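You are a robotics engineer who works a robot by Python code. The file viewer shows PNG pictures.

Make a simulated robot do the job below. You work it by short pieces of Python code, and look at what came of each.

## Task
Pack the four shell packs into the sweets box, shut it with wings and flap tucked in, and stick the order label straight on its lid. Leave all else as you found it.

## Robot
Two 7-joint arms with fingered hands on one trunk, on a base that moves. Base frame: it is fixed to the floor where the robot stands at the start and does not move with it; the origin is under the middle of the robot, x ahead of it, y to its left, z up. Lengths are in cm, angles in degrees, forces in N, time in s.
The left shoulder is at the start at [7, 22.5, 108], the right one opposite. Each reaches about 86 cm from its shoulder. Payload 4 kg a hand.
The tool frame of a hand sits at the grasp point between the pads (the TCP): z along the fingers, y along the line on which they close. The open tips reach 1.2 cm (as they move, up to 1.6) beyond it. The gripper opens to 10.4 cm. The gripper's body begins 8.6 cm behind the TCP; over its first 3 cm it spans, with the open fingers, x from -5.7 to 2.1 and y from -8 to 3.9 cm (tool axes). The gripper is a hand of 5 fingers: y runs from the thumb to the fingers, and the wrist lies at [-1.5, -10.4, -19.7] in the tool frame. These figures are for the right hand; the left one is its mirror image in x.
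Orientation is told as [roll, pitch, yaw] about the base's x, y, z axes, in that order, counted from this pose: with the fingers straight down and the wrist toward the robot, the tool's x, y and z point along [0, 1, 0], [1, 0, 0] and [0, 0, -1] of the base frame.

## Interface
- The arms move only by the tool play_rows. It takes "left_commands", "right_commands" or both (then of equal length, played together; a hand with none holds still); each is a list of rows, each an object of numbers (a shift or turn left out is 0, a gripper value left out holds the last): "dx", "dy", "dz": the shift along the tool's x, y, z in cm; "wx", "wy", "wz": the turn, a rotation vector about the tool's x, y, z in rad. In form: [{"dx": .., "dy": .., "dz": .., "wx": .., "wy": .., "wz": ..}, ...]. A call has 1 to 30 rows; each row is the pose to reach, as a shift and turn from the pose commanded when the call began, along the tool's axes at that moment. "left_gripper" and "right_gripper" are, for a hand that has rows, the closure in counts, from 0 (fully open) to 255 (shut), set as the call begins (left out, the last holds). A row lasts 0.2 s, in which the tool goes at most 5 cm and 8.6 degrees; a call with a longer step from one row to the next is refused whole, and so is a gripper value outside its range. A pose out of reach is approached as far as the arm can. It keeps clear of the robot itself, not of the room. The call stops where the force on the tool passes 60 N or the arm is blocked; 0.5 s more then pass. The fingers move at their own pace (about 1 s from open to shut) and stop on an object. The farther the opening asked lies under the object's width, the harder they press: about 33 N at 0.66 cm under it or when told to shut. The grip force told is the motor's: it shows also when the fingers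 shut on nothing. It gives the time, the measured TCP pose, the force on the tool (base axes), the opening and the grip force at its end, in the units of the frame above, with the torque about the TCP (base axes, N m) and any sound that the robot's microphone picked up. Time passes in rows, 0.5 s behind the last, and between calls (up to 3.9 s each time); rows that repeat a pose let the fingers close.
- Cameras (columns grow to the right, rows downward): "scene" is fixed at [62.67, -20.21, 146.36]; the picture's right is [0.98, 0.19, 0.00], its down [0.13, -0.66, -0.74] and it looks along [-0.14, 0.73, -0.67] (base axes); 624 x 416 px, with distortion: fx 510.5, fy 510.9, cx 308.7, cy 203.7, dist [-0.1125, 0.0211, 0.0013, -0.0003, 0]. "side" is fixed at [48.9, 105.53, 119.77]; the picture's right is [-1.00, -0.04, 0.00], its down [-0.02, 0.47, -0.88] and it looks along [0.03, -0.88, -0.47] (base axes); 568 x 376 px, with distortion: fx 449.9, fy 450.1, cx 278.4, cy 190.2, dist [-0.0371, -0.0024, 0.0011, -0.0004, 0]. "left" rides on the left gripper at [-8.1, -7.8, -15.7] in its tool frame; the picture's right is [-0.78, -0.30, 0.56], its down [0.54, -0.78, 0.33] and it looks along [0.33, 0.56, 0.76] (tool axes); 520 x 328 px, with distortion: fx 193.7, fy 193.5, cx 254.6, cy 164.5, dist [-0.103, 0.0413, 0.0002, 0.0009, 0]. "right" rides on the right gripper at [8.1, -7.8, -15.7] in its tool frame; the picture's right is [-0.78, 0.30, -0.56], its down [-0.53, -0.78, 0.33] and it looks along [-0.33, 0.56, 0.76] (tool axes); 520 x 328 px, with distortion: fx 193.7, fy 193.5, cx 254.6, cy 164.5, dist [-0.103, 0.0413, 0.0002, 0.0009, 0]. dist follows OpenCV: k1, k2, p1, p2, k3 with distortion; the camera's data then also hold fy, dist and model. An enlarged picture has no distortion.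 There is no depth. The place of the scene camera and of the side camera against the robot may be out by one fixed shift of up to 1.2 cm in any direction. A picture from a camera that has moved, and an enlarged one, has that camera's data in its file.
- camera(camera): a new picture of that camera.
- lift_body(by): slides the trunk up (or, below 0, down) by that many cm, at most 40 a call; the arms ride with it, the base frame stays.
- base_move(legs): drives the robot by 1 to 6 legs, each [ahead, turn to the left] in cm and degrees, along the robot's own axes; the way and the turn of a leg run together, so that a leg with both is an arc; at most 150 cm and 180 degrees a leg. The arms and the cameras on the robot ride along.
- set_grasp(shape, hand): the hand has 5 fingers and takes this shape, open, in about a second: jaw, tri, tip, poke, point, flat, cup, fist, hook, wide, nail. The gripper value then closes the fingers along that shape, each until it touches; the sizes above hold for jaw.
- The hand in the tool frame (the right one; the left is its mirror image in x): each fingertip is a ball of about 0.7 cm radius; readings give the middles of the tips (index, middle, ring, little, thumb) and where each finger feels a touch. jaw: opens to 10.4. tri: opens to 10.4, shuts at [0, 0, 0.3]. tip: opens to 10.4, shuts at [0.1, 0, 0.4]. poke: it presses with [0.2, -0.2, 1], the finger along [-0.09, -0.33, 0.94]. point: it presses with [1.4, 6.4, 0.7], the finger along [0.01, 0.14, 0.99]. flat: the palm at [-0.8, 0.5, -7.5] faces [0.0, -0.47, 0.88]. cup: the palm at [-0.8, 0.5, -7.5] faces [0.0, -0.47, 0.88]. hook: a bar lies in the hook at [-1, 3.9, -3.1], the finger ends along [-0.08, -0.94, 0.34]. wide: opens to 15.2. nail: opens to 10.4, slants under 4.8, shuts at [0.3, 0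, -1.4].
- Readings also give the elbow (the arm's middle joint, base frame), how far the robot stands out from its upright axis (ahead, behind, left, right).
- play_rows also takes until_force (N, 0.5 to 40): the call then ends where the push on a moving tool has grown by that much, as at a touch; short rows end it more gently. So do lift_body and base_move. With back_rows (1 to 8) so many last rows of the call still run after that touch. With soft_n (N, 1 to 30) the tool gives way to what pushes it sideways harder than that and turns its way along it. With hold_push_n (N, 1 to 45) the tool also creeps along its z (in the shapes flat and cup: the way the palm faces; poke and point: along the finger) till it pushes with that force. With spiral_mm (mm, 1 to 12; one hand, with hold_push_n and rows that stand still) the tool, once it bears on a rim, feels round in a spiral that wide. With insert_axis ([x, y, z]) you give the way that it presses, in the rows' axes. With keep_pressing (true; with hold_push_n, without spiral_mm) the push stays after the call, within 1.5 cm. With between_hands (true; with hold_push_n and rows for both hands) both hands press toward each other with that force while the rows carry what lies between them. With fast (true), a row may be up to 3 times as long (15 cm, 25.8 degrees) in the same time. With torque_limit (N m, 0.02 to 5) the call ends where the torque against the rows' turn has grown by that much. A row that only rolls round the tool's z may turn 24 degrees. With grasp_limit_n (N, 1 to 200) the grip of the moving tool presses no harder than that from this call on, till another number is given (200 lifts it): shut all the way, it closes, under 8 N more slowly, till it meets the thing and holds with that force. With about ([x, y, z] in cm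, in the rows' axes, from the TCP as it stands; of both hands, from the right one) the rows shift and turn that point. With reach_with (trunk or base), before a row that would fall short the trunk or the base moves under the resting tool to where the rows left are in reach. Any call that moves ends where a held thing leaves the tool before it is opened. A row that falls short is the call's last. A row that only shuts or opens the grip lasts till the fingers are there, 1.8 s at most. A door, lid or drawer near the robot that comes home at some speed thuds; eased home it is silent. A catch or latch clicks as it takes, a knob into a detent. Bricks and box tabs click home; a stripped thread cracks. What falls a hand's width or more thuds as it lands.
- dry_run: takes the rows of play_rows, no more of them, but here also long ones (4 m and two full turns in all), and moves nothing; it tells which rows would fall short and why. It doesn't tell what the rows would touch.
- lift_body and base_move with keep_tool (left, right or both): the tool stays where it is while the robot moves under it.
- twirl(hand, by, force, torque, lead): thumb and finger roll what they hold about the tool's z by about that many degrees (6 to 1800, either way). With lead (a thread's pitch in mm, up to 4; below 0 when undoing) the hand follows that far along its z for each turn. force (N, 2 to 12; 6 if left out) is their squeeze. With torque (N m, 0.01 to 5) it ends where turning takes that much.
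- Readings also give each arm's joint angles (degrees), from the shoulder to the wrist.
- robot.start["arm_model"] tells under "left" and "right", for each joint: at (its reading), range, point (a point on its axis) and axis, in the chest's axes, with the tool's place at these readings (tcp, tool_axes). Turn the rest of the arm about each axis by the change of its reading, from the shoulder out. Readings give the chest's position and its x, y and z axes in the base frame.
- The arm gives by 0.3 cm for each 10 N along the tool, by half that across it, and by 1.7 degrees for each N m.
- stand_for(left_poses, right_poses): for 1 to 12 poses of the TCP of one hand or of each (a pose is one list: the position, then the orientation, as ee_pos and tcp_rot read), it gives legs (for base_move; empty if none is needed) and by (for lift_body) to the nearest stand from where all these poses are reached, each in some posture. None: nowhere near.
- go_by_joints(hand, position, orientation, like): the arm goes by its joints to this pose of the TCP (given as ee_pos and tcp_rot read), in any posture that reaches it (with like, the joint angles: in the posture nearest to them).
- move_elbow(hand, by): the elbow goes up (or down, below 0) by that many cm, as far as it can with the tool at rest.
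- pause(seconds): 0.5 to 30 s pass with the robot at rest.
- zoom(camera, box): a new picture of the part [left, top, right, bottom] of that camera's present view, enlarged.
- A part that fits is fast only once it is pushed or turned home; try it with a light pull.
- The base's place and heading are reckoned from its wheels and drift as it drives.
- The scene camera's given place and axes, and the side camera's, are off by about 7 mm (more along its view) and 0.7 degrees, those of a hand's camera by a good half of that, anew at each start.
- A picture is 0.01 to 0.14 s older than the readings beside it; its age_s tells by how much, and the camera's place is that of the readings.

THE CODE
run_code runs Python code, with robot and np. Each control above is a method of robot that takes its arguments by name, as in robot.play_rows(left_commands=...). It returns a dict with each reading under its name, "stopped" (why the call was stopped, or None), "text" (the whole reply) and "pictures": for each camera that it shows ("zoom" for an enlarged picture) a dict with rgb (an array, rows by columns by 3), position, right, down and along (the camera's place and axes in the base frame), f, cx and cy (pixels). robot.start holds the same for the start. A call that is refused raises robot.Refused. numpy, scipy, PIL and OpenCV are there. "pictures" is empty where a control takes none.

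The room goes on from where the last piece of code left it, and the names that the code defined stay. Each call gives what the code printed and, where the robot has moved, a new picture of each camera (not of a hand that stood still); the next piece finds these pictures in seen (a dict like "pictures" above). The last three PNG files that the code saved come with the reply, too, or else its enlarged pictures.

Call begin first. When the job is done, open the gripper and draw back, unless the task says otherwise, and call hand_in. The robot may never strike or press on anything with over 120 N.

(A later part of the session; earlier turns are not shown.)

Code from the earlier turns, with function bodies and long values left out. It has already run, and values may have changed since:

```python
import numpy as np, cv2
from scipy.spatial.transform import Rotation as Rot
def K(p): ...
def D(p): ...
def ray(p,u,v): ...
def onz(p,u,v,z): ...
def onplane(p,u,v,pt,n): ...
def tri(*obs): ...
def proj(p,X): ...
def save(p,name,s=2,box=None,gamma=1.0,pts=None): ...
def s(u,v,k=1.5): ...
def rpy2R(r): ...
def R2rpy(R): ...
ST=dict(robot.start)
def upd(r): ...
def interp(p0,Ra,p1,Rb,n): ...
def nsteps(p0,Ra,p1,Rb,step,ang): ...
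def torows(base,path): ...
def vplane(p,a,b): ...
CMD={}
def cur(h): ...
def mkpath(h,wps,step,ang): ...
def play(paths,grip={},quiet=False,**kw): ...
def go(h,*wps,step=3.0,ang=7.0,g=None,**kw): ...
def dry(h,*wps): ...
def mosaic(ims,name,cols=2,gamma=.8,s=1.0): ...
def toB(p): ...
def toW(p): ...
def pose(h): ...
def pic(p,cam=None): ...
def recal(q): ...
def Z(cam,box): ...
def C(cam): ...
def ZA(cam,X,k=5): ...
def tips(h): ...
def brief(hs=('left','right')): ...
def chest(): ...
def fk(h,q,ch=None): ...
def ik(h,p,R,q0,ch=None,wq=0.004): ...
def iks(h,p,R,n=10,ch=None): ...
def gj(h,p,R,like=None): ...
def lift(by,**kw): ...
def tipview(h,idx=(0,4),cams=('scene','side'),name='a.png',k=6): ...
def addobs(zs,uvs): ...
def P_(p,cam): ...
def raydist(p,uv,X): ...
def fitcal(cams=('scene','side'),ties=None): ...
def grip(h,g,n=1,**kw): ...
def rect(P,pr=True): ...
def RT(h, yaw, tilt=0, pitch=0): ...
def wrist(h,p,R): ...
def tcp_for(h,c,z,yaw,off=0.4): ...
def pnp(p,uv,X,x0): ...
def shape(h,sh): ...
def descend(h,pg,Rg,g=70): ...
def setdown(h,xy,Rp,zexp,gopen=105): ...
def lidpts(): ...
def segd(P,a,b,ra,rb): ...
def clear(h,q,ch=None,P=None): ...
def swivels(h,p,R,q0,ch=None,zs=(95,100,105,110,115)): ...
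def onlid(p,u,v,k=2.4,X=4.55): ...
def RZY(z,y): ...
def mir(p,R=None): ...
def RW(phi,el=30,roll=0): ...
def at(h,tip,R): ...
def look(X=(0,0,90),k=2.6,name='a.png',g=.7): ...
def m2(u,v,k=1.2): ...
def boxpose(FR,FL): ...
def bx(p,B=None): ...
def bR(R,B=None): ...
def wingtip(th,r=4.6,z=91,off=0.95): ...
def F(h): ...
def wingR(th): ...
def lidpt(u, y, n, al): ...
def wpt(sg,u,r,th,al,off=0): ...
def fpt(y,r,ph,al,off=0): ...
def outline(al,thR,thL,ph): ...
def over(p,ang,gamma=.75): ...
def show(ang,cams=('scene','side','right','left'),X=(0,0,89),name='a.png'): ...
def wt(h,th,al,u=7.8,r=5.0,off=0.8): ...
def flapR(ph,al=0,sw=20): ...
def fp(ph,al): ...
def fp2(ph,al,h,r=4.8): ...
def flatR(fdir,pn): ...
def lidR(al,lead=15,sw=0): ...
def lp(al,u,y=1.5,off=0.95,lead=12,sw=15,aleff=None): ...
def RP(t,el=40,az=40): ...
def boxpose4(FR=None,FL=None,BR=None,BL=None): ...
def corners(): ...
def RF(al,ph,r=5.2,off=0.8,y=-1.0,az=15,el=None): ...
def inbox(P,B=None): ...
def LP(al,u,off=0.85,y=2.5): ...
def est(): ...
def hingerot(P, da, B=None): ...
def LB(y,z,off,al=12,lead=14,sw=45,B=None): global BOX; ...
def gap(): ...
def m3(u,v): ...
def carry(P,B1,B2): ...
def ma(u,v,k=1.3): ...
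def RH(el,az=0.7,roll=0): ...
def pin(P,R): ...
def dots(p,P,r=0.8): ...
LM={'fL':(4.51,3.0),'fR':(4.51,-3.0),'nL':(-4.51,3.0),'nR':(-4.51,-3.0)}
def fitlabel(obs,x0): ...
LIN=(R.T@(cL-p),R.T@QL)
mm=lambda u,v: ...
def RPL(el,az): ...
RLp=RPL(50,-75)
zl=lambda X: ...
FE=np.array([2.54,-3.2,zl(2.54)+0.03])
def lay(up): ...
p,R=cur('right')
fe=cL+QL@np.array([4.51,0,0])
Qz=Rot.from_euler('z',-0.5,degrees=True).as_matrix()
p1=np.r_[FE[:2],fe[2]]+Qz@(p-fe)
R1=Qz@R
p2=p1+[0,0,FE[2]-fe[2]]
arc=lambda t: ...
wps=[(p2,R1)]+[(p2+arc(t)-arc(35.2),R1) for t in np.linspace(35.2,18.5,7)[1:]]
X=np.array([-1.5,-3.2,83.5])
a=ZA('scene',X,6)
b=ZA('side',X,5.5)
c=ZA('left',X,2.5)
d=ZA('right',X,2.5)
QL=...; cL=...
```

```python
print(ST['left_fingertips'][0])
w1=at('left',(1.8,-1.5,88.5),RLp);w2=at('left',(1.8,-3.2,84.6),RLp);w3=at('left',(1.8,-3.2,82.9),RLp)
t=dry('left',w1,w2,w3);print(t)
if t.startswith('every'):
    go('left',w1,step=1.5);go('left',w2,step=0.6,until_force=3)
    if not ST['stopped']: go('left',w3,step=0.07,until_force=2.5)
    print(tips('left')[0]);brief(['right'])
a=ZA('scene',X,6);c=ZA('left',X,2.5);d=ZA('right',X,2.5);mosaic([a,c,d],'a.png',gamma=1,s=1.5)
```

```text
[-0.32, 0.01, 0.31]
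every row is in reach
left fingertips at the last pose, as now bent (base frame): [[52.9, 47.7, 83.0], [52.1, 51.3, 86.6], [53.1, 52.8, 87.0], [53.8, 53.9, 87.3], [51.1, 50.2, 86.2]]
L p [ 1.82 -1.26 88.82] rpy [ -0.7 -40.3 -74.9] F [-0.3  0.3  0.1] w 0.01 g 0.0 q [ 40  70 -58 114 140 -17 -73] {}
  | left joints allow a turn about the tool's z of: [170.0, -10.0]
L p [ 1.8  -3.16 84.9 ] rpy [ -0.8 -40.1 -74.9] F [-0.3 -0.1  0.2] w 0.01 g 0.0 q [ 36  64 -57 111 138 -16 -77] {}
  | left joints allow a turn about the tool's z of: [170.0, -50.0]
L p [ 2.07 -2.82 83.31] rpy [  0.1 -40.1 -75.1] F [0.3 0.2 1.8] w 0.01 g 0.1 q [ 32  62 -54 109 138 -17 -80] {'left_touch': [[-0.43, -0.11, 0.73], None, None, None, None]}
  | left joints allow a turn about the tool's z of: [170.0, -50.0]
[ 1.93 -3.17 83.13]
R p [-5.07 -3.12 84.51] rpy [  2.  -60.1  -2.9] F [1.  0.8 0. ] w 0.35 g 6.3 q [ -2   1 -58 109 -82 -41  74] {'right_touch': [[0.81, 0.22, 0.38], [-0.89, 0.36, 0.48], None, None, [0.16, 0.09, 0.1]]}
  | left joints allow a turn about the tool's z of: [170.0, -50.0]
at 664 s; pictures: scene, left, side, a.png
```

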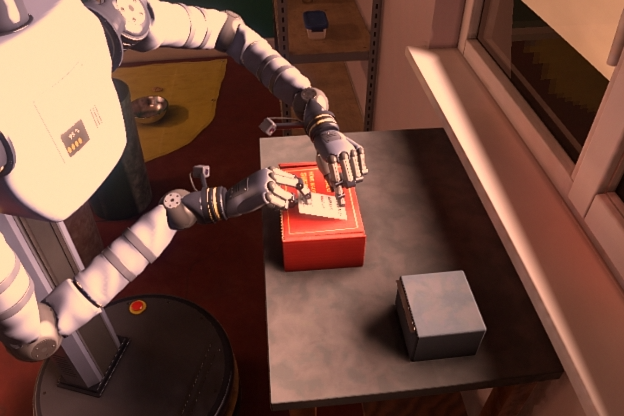

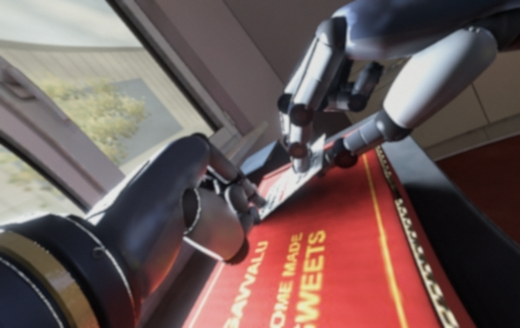

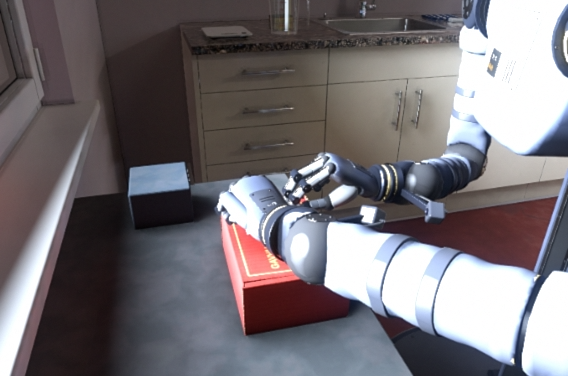

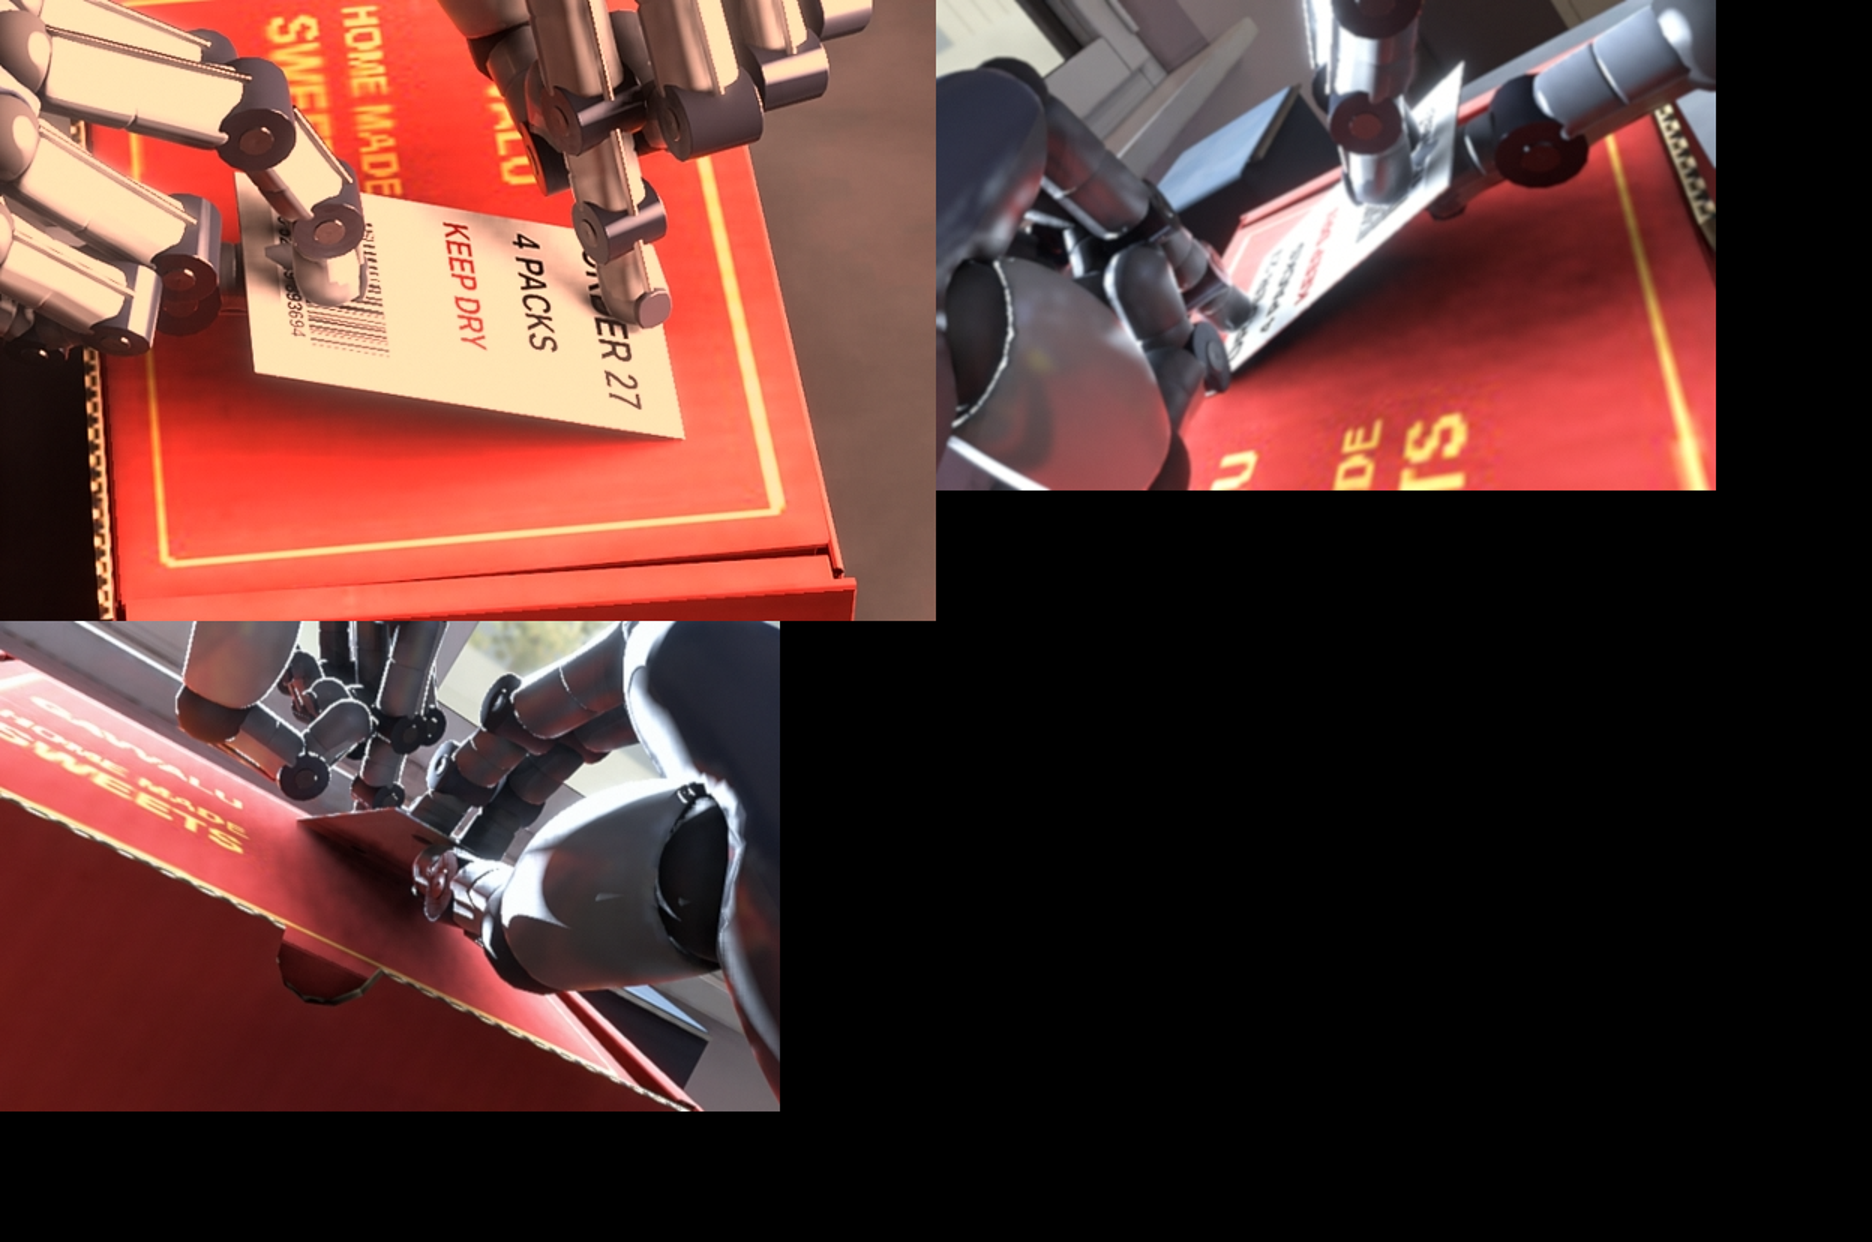

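```python
p,R=cur('left');go('left',(p+[0,0,-0.15],R),step=0.05,quiet=True)
grip('right',229,n=5)
print(tips('right'));brief(['left'])
a=ZA('scene',X,6);c=ZA('left',X,2.5);d=ZA('right',X,2.5);mosaic([a,c,d],'a.png',gamma=1,s=1.5)
```

```text
R p [-5.07 -3.12 84.51] rpy [  2.2 -60.1  -3.1] F [-0.6 -0.   0.3] w 1.02 g 0.0 q [ -2   1 -58 109 -82 -41  74] {'right_touch': [None, None, None, None, [-0.07, -0.16, -0.02]]}
  | right joints allow a turn about the tool's z of: [20.0, -200.0]
[[ -4.26  -2.31  85.27]
 [ -4.26  -4.06  85.2 ]
 [-10.97  -5.49  87.4 ]
 [-11.53  -6.72  87.41]
 [ -5.43  -3.07  83.64]]
L p [ 2.02 -2.74 83.3 ] rpy [  0.2 -40.3 -75.1] F [ 0.9 -1.1  3.9] w 0.01 g 0.1 q [ 31  62 -54 109 138 -17 -80] {'left_touch': [[-0.33, -0.33, 0.63], None, None, None, None]}
  | right joints allow a turn about the tool's z of: [20.0, -200.0]
at 667 s; pictures: scene, right, side, a.png
```

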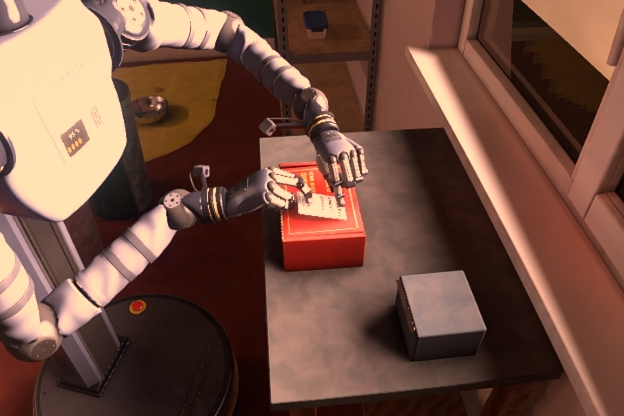

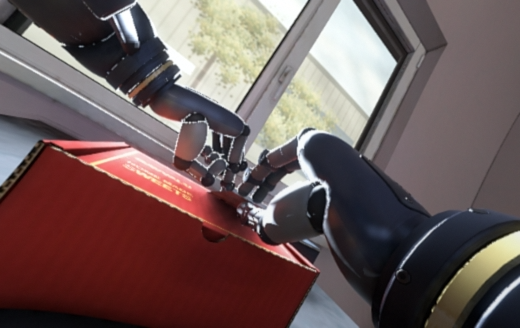

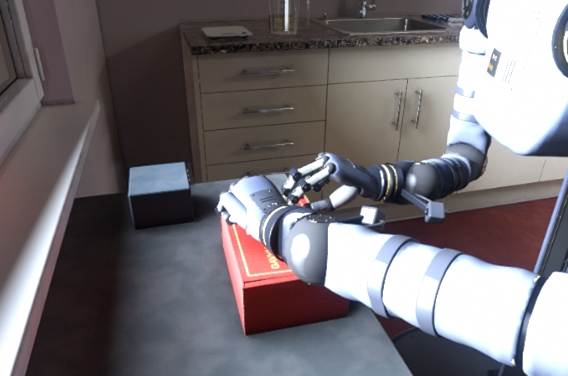

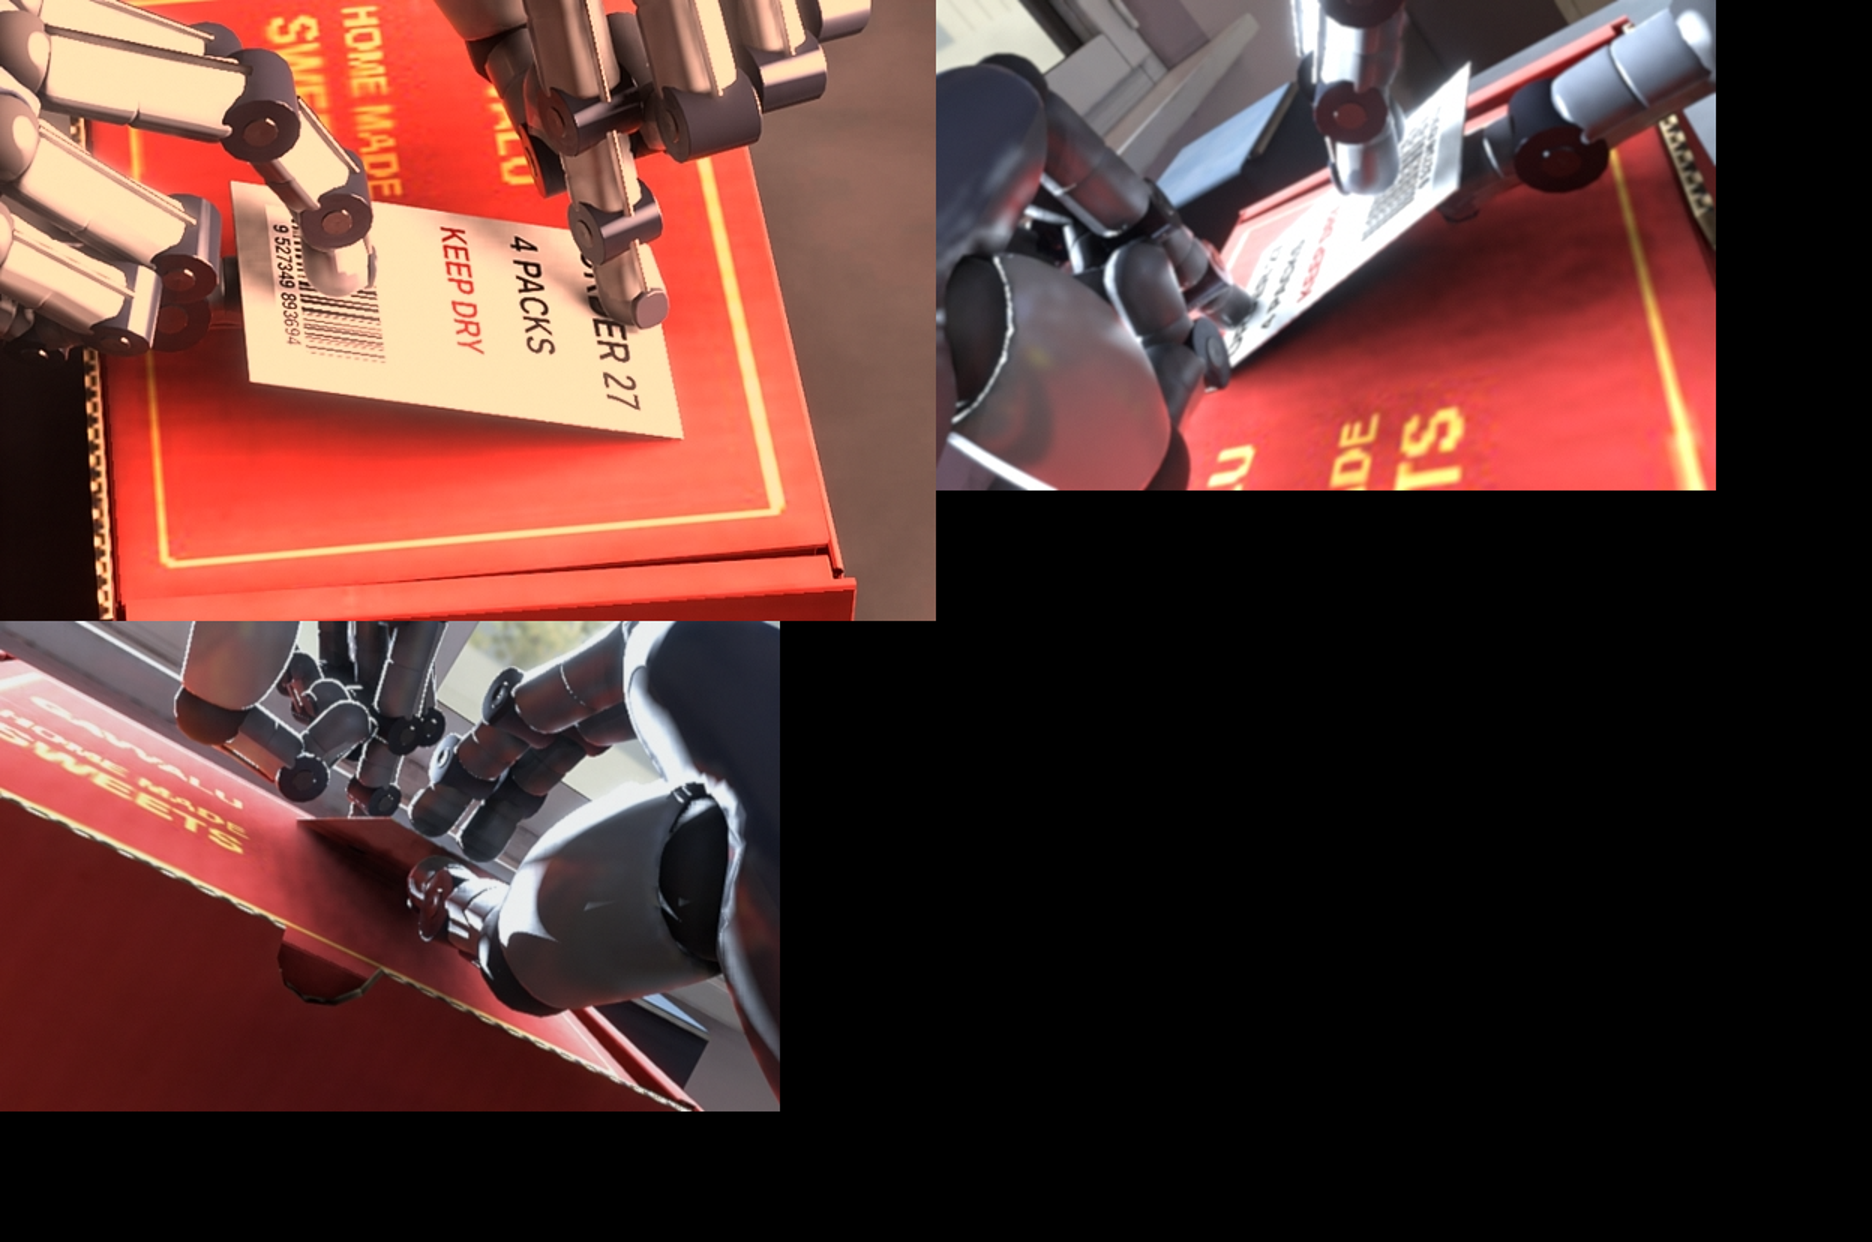

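```python
p,R=cur('right')
wps=[(p+[-1.0,0,-0.25],R),(p+[-2.6,0,-0.35],R),(p+[-3.5,0,0.6],R)]
t=dry('right',*wps);print(t[:100])
if t.startswith('every'): go('right',*wps,step=0.12,until_force=3.5)
print(tips('right'));brief(['left'])
a=ZA('scene',X,6);c=ZA('left',X,2.5);d=ZA('right',X,2.5);mosaic([a,c,d],'a.png',gamma=1,s=1.5)
```

```text
every row is in reach
right fingertips at the last pose, as now bent (base frame): [[43.6, 45.9, 85.
R p [-8.68 -3.07 85.09] rpy [  2.  -60.2  -3.2] F [ 0.3 -0.1  0.3] w 1.1 g 0.2 q [ -6   4 -60 114 -84 -42  72] {}
  | right joints allow a turn about the tool's z of: [30.0, -210.0]
[[ -7.7   -2.37  86.  ]
 [ -7.67  -4.03  85.85]
 [-13.87  -5.4   87.2 ]
 [-14.4   -6.57  87.37]
 [ -9.07  -3.04  83.71]]
L p [ 2.   -2.72 83.07] rpy [ -0.  -40.1 -75.1] F [ 0.3 -0.7  1.4] w 0.01 g 0.1 q [ 31  62 -54 109 138 -17 -80] {'left_touch': [[-0.25, -0.08, 0.78], None, None, None, None]}
  | right joints allow a turn about the tool's z of: [30.0, -210.0]
at 674 s; pictures: scene, right, side, a.png
```

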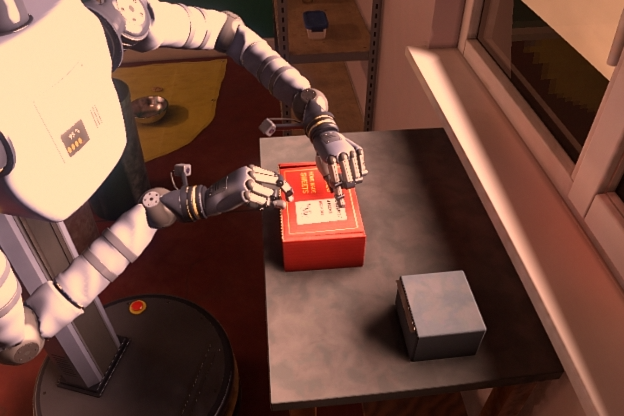

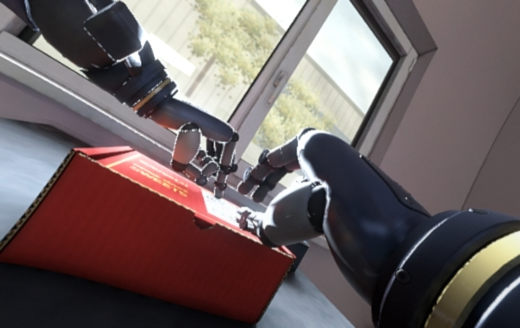

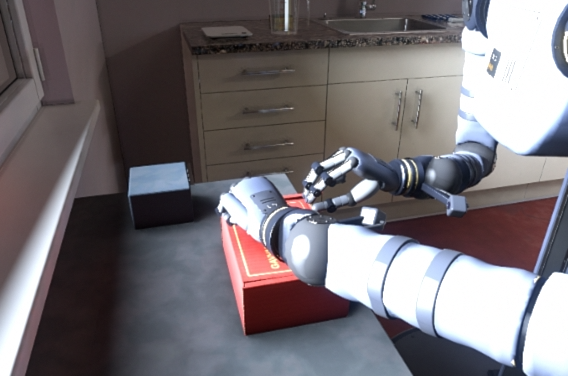

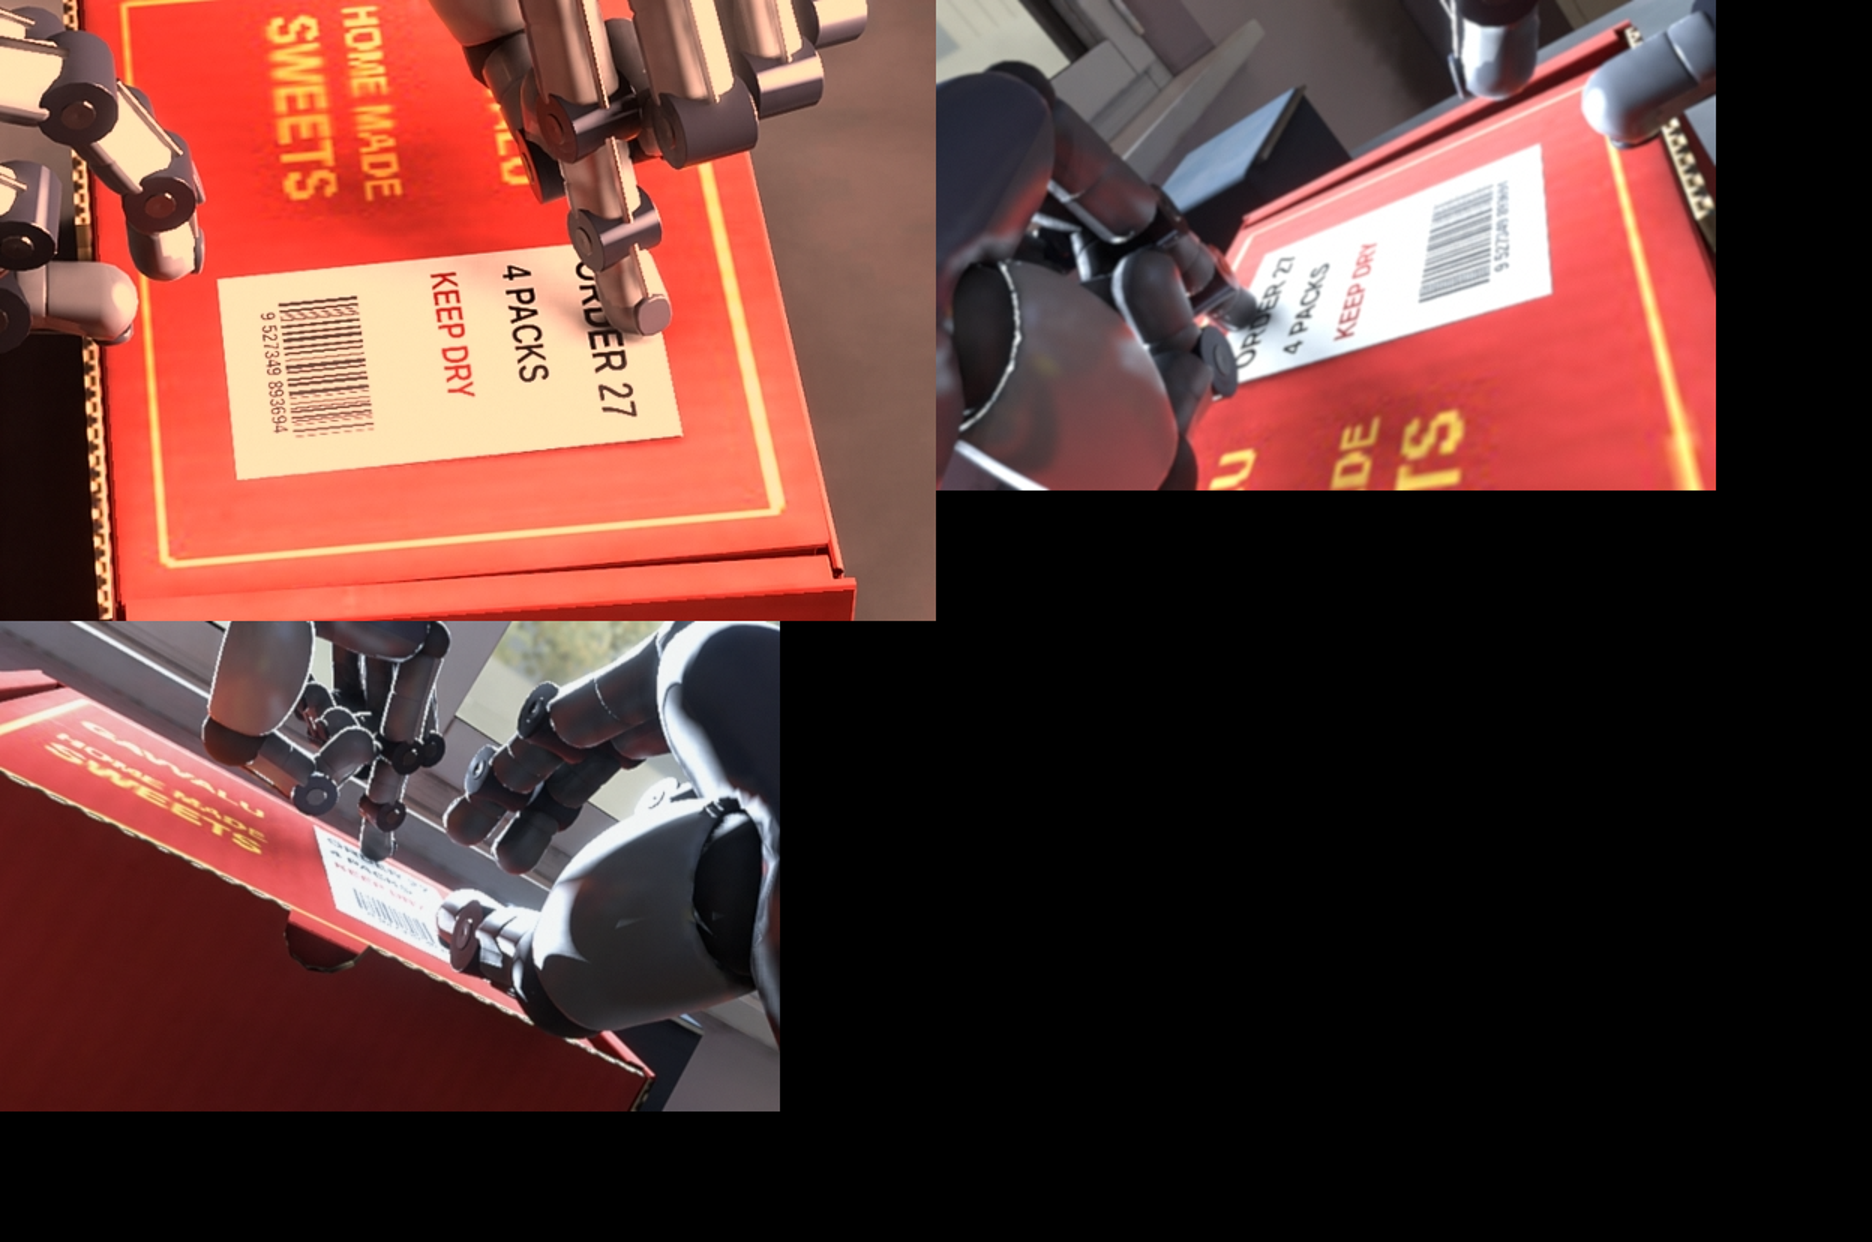

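```python
p,R=cur('right')
wps=[(p+[-0.8,-1,3],R),(np.array([-8,-22,95.]),RH(30,5))]
t=dry('right',*wps);print(t[:100])
if t.startswith('every'): go('right',*wps,step=2.0,quiet=True)
def press(x,y,fN=8,hold=3):
    z=zl(x)+0.65
    c=cur('left')[0]
    up=at('left',(x,y,z+1.0),RLp)
    go('left',(np.r_[c[:2],up[0][2]],RLp),step=0.5,quiet=True)
    go('left',up,step=1.0,quiet=True)
    go('left',at('left',(x,y,z+0.2),RLp),step=0.4,quiet=True,until_force=4)
    go('left',at('left',(x,y,z-1.0),RLp),step=0.08,quiet=True,until_force=fN)
    st=bool(ST['stopped']);f0=F('left') if callable(F) else None
    r=upd(robot.pause(seconds=0.8))
    print((x,y),'stop',st,'tip',tips('left')[0].round(2),'F',np.round(F('left'),1),[l for l in r['text'].split('\n') if 'sound' in l or 'hear' in l])
p,R=cur('left');go('left',(p+[0,0,-0.8],R),step=0.06,until_force=6)
upd(robot.pause(seconds=1.0))
press(-2.0,-3.25)
a=ZA('scene',X,6);c=ZA('left',X,2.5);mosaic([a,c],'a.png',gamma=1,s=1.5)
```

```text
every row is in reach
right fingertips at the last pose, as now bent (base frame): [[49.7, 28.1, 95.
L p [ 1.93 -2.67 83.02] rpy [ -0.  -40.1 -75.1] F [ 0.3 -0.4  3.1] w 0.01 g 0.1 q [ 30  62 -54 108 138 -17 -81] {'left_touch': [[-0.17, -0.02, 0.8], None, None, None, None]}
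STOPPED stopped in row 10 (left hand): the force on the tool changed by as much as was asked; the commanded pose now lies on the row's line, as far along as the tool got
  | left joints allow a turn about the tool's z of: [170.0, -50.0]
  | stopped in row 10 (left hand): the force on the tool changed by as much as was asked; the commanded pose now lies on the row's line, as far along as the tool got
(-2.0, -3.25) stop True tip [-1.91 -3.45 82.49] F [-0.2 -0.1  4.3] []
at 687 s; pictures: scene, right, left, side, a.png
```

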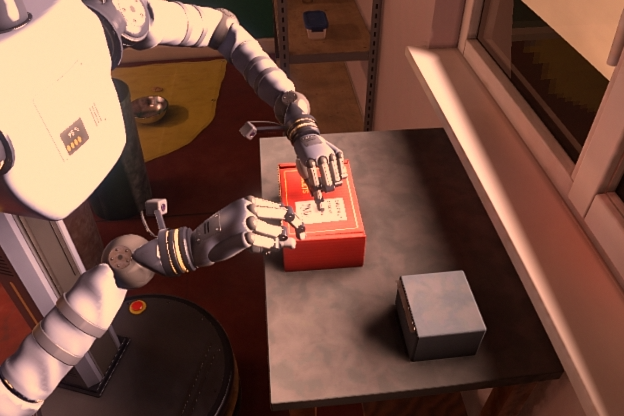

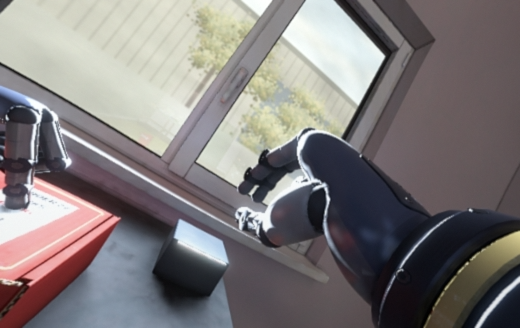

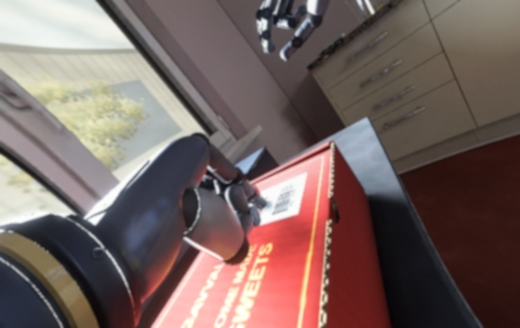

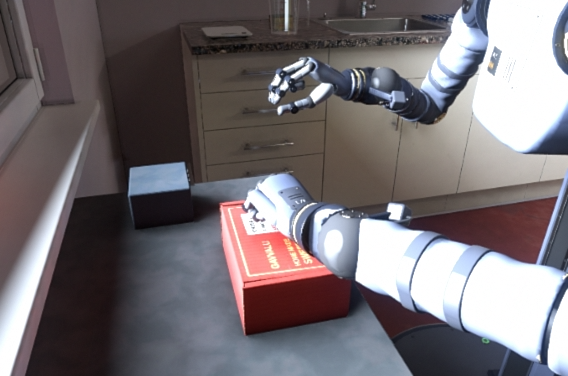

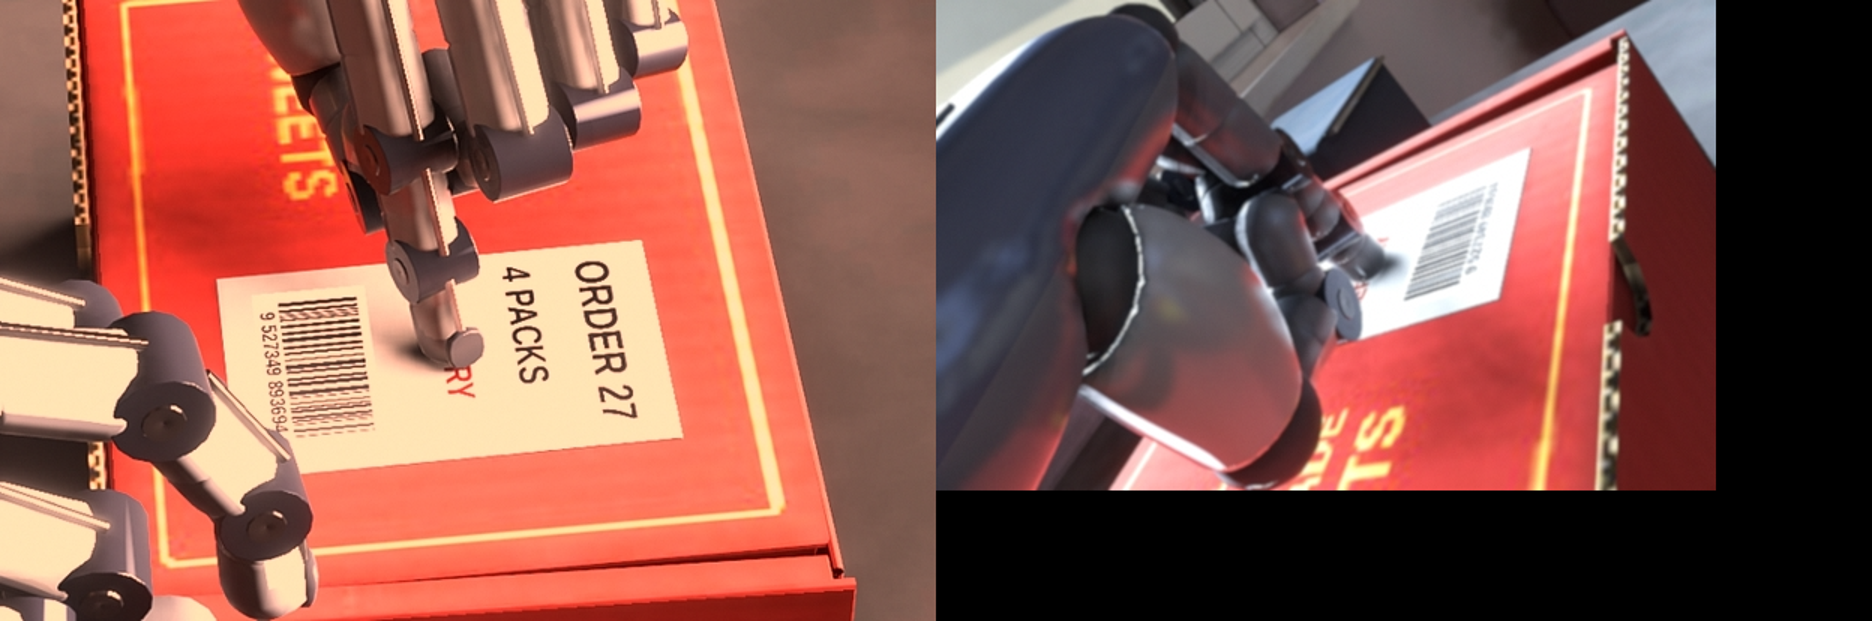

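```python
def firm(fN=10,n=7):
    r=upd(robot.play_rows(left_commands=[{'dx':0}]*n,hold_push_n=fN));CMD.pop('left',None);return r
r=firm();print(tips('left')[0].round(2),np.round(F('left'),1),r['stopped']);print([l for l in r['text'].split('\n') if not l.startswith(('left','right','time','chest','trunk','robot','stands'))])
TP=np.array([-0.32,0.01,0.31])
def press(x,y,fN=10):
    z=zl(x)+0.65
    P=lambda dz:(np.array([x,y,z+dz])-RLp@TP,RLp)
    c=cur('left')[0]
    go('left',(np.r_[c[:2],P(1.0)[0][2]],RLp),P(1.0),P(0.3),step=0.6,quiet=True)
    go('left',P(-0.3),step=0.12,quiet=True,until_force=3)
    r=firm(fN)
    print((x,y),'tip',tips('left')[0].round(2),'F',np.round(F('left'),1),r['stopped'],[l for l in r['text'].split('\n') if 'sound' in l or 'hear' in l])
for x,y in ((-0.8,-1.2),(-0.8,-5.2),(1.6,-5.2),(1.6,-3.2),(1.6,-1.2)): press(x,y)
a=ZA('scene',X,6);c=ZA('left',X,2.5);mosaic([a,c],'a.png',gamma=1,s=1.5)
```

```text
[-1.71 -3.52 82.65] [-0.7  0.4  8.7] None
[]
(-0.8, -1.2) tip [-0.55 -1.41 82.65] F [-1.3  0.5 10. ] None []
(-0.8, -5.2) tip [-0.47 -5.16 82.52] F [-2.1  1.7  9.2] None []
(1.6, -5.2) tip [ 1.59 -5.32 82.69] F [ 0.2  0.5 10.3] None []
(1.6, -3.2) tip [ 2.11 -3.59 82.83] F [ 0.8 -0.1 11.7] None []
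(1.6, -1.2) tip [ 1.8  -1.41 82.73] F [ 0.6  3.4 11.1] None []
at 715 s; pictures: scene, left, side, a.png
```

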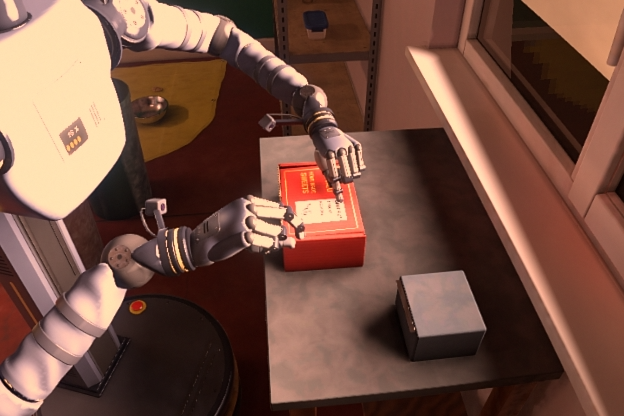

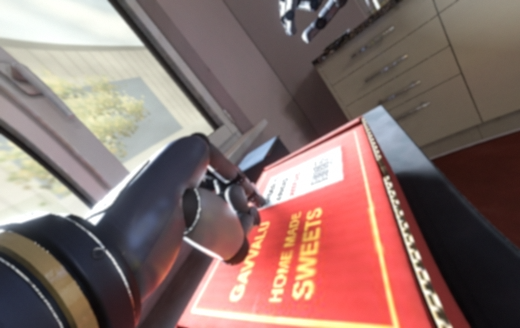

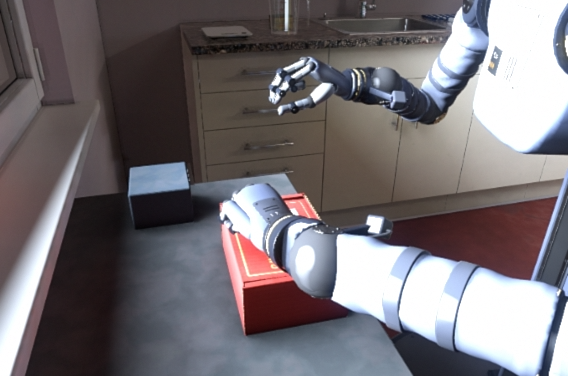

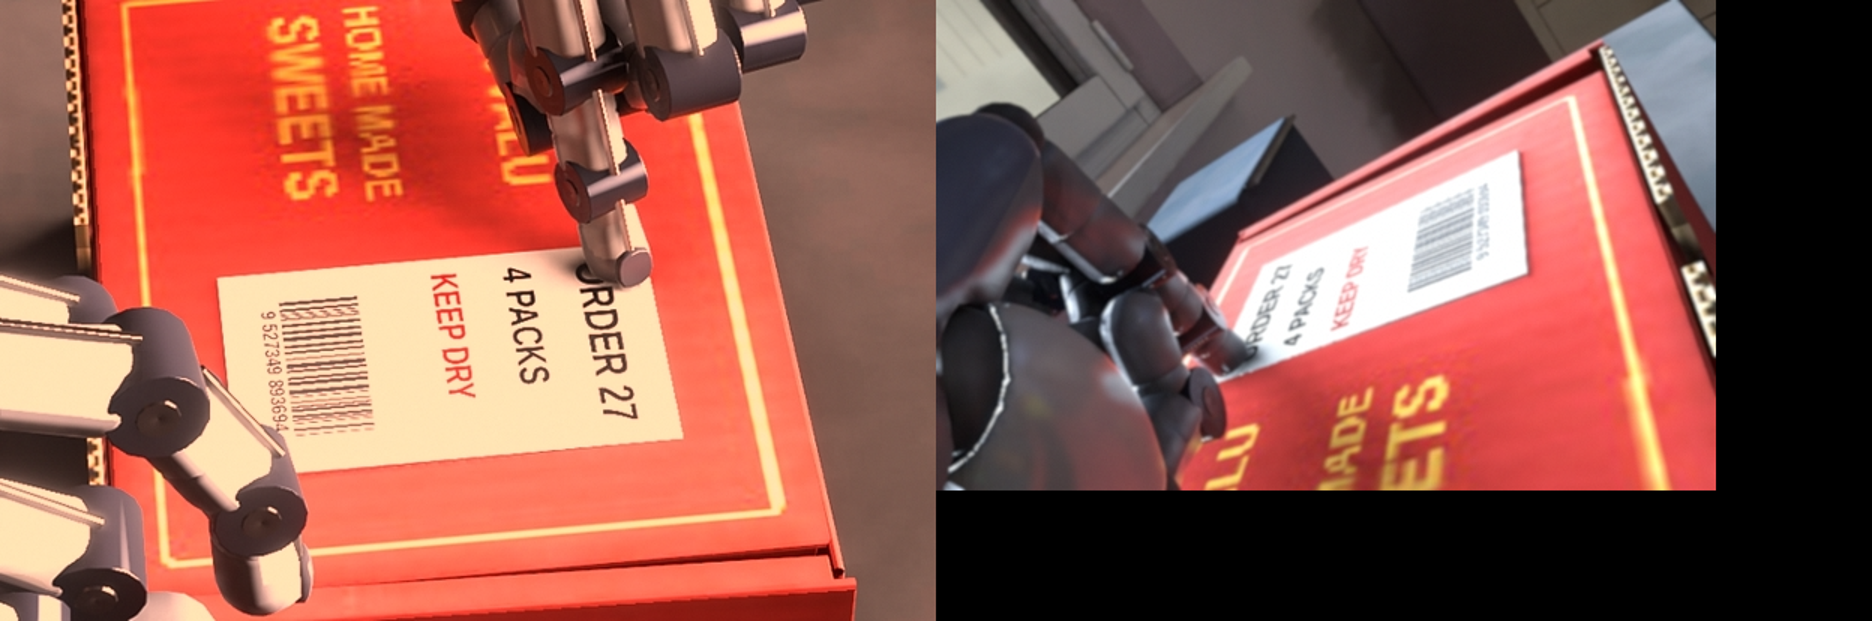

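```python
for x,y in ((-3.4,-1.2),(-3.4,-3.2),(-3.4,-5.2),(-5.7,-5.2),(-5.7,-3.2),(-5.7,-1.2)): press(x,y)
p,R=cur('left');go('left',(p+[0,0,2],RLp),(p+[0,6,8],RLp),step=1.0,quiet=True)
a=ZA('scene',X,6);c=ZA('left',X,2.5);mosaic([a,c],'a.png',gamma=1,s=1.5)
```

```text
(-3.4, -1.2) tip [-3.31 -1.57 82.55] F [-1.7  2.6  8.9] None []
(-3.4, -3.2) tip [-3.09 -3.29 82.71] F [-0.8  2.  10.1] None []
(-3.4, -5.2) tip [-3.07 -5.35 82.63] F [-0.2  0.8 10.7] None []
(-5.7, -5.2) tip [-5.68 -5.13 82.65] F [-1.2  2.3 10.3] None []
(-5.7, -3.2) tip [-5.55 -3.37 82.55] F [-2.6  2.5  8.5] None []
(-5.7, -1.2) tip [-5.26 -1.49 82.37] F [ 0.3  1.4 11.2] None []
at 749 s; pictures: scene, left, side, a.png
```

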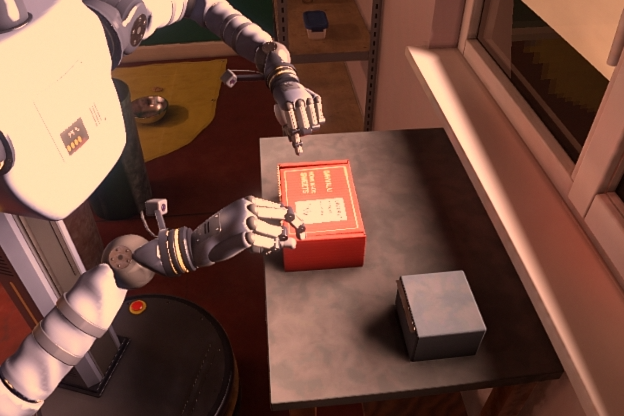

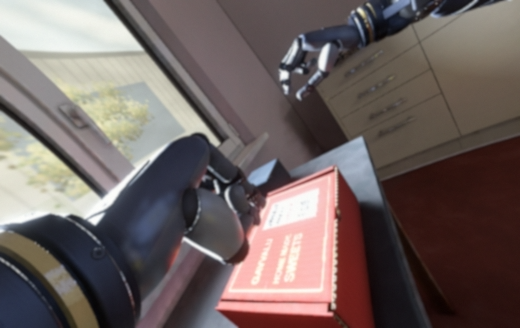

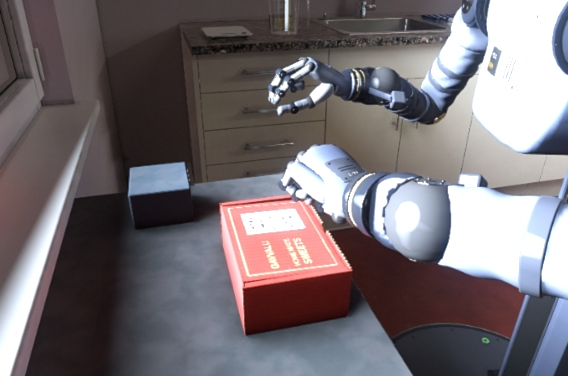

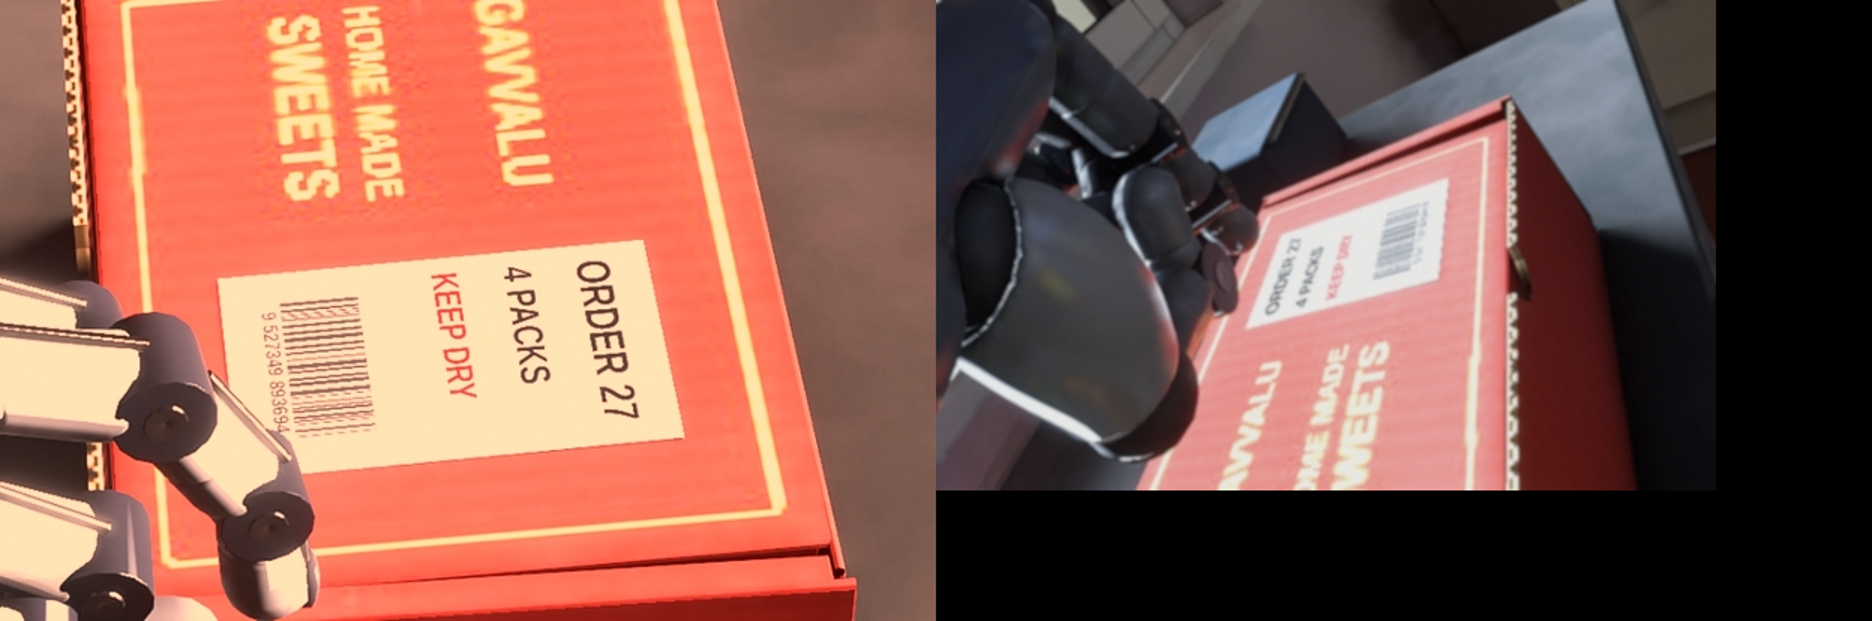

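```python
go('right',(np.array([-6,-30,98.]),RH(30,5)),step=2.0,quiet=True)
a0=ZA('scene',X,6)
x,y=-2.0,-3.0;z=zl(x)+0.65
P=lambda dy,dz:(np.array([x,y+dy,z+dz])-RLp@TP,RLp)
go('left',P(0,2.0),step=1.5,quiet=True);go('left',P(0,0.4),step=0.4,quiet=True)
go('left',P(0,-0.5),step=0.06,until_force=2.0)
p,R=cur('left')
go('left',(p+[0,0,-0.1],R),step=0.1)
go('left',(p+[0,0.9,-0.1],R),step=0.1)
a1=ZA('scene',X,6)
go('left',(p+[0,0.9,3],R),(p+[0,8,8],R),step=1.0,quiet=True)
a=ZA('scene',X,6);mosaic([a0,a1,a],'a.png',gamma=1,s=1.5)
```

```text
L p [-1.83 -2.75 82.99] rpy [ -0.1 -39.9 -75.1] F [ 0.3 -0.8  1.3] w 0.01 g 0.0 q [ 16  61 -40 116 117 -17 -64] {'left_touch': [[-0.21, -0.38, 0.67], None, None, None, None]}
STOPPED stopped in row 16 (left hand): the force on the tool changed by as much as was asked; the commanded pose now lies on the row's line, as far along as the tool got
  | left joints allow a turn about the tool's z of: [260.0, -10.0]
  | stopped in row 16 (left hand): the force on the tool changed by as much as was asked; the commanded pose now lies on the row's line, as far along as the tool got
L p [-1.82 -2.71 83.06] rpy [ -0.1 -39.9 -75.1] F [-0.1  1.1  3.4] w 0.01 g 0.0 q [ 16  61 -40 116 117 -17 -64] {'left_touch': [[-0.21, -0.16, 0.79], None, None, None, None]}
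  | left joints allow a turn about the tool's z of: [260.0, -10.0]
L p [-1.93 -1.88 82.88] rpy [  0.  -40.  -75.2] F [-0.4 -1.   3.1] w 0.01 g 0.0 q [ 13  61 -37 116 120 -18 -67] {'left_touch': [[-0.2, -0.15, 0.74], None, None, None, None]}
  | left joints allow a turn about the tool's z of: [180.0, -10.0]
at 763 s; pictures: scene, right, left, side, a.png
```

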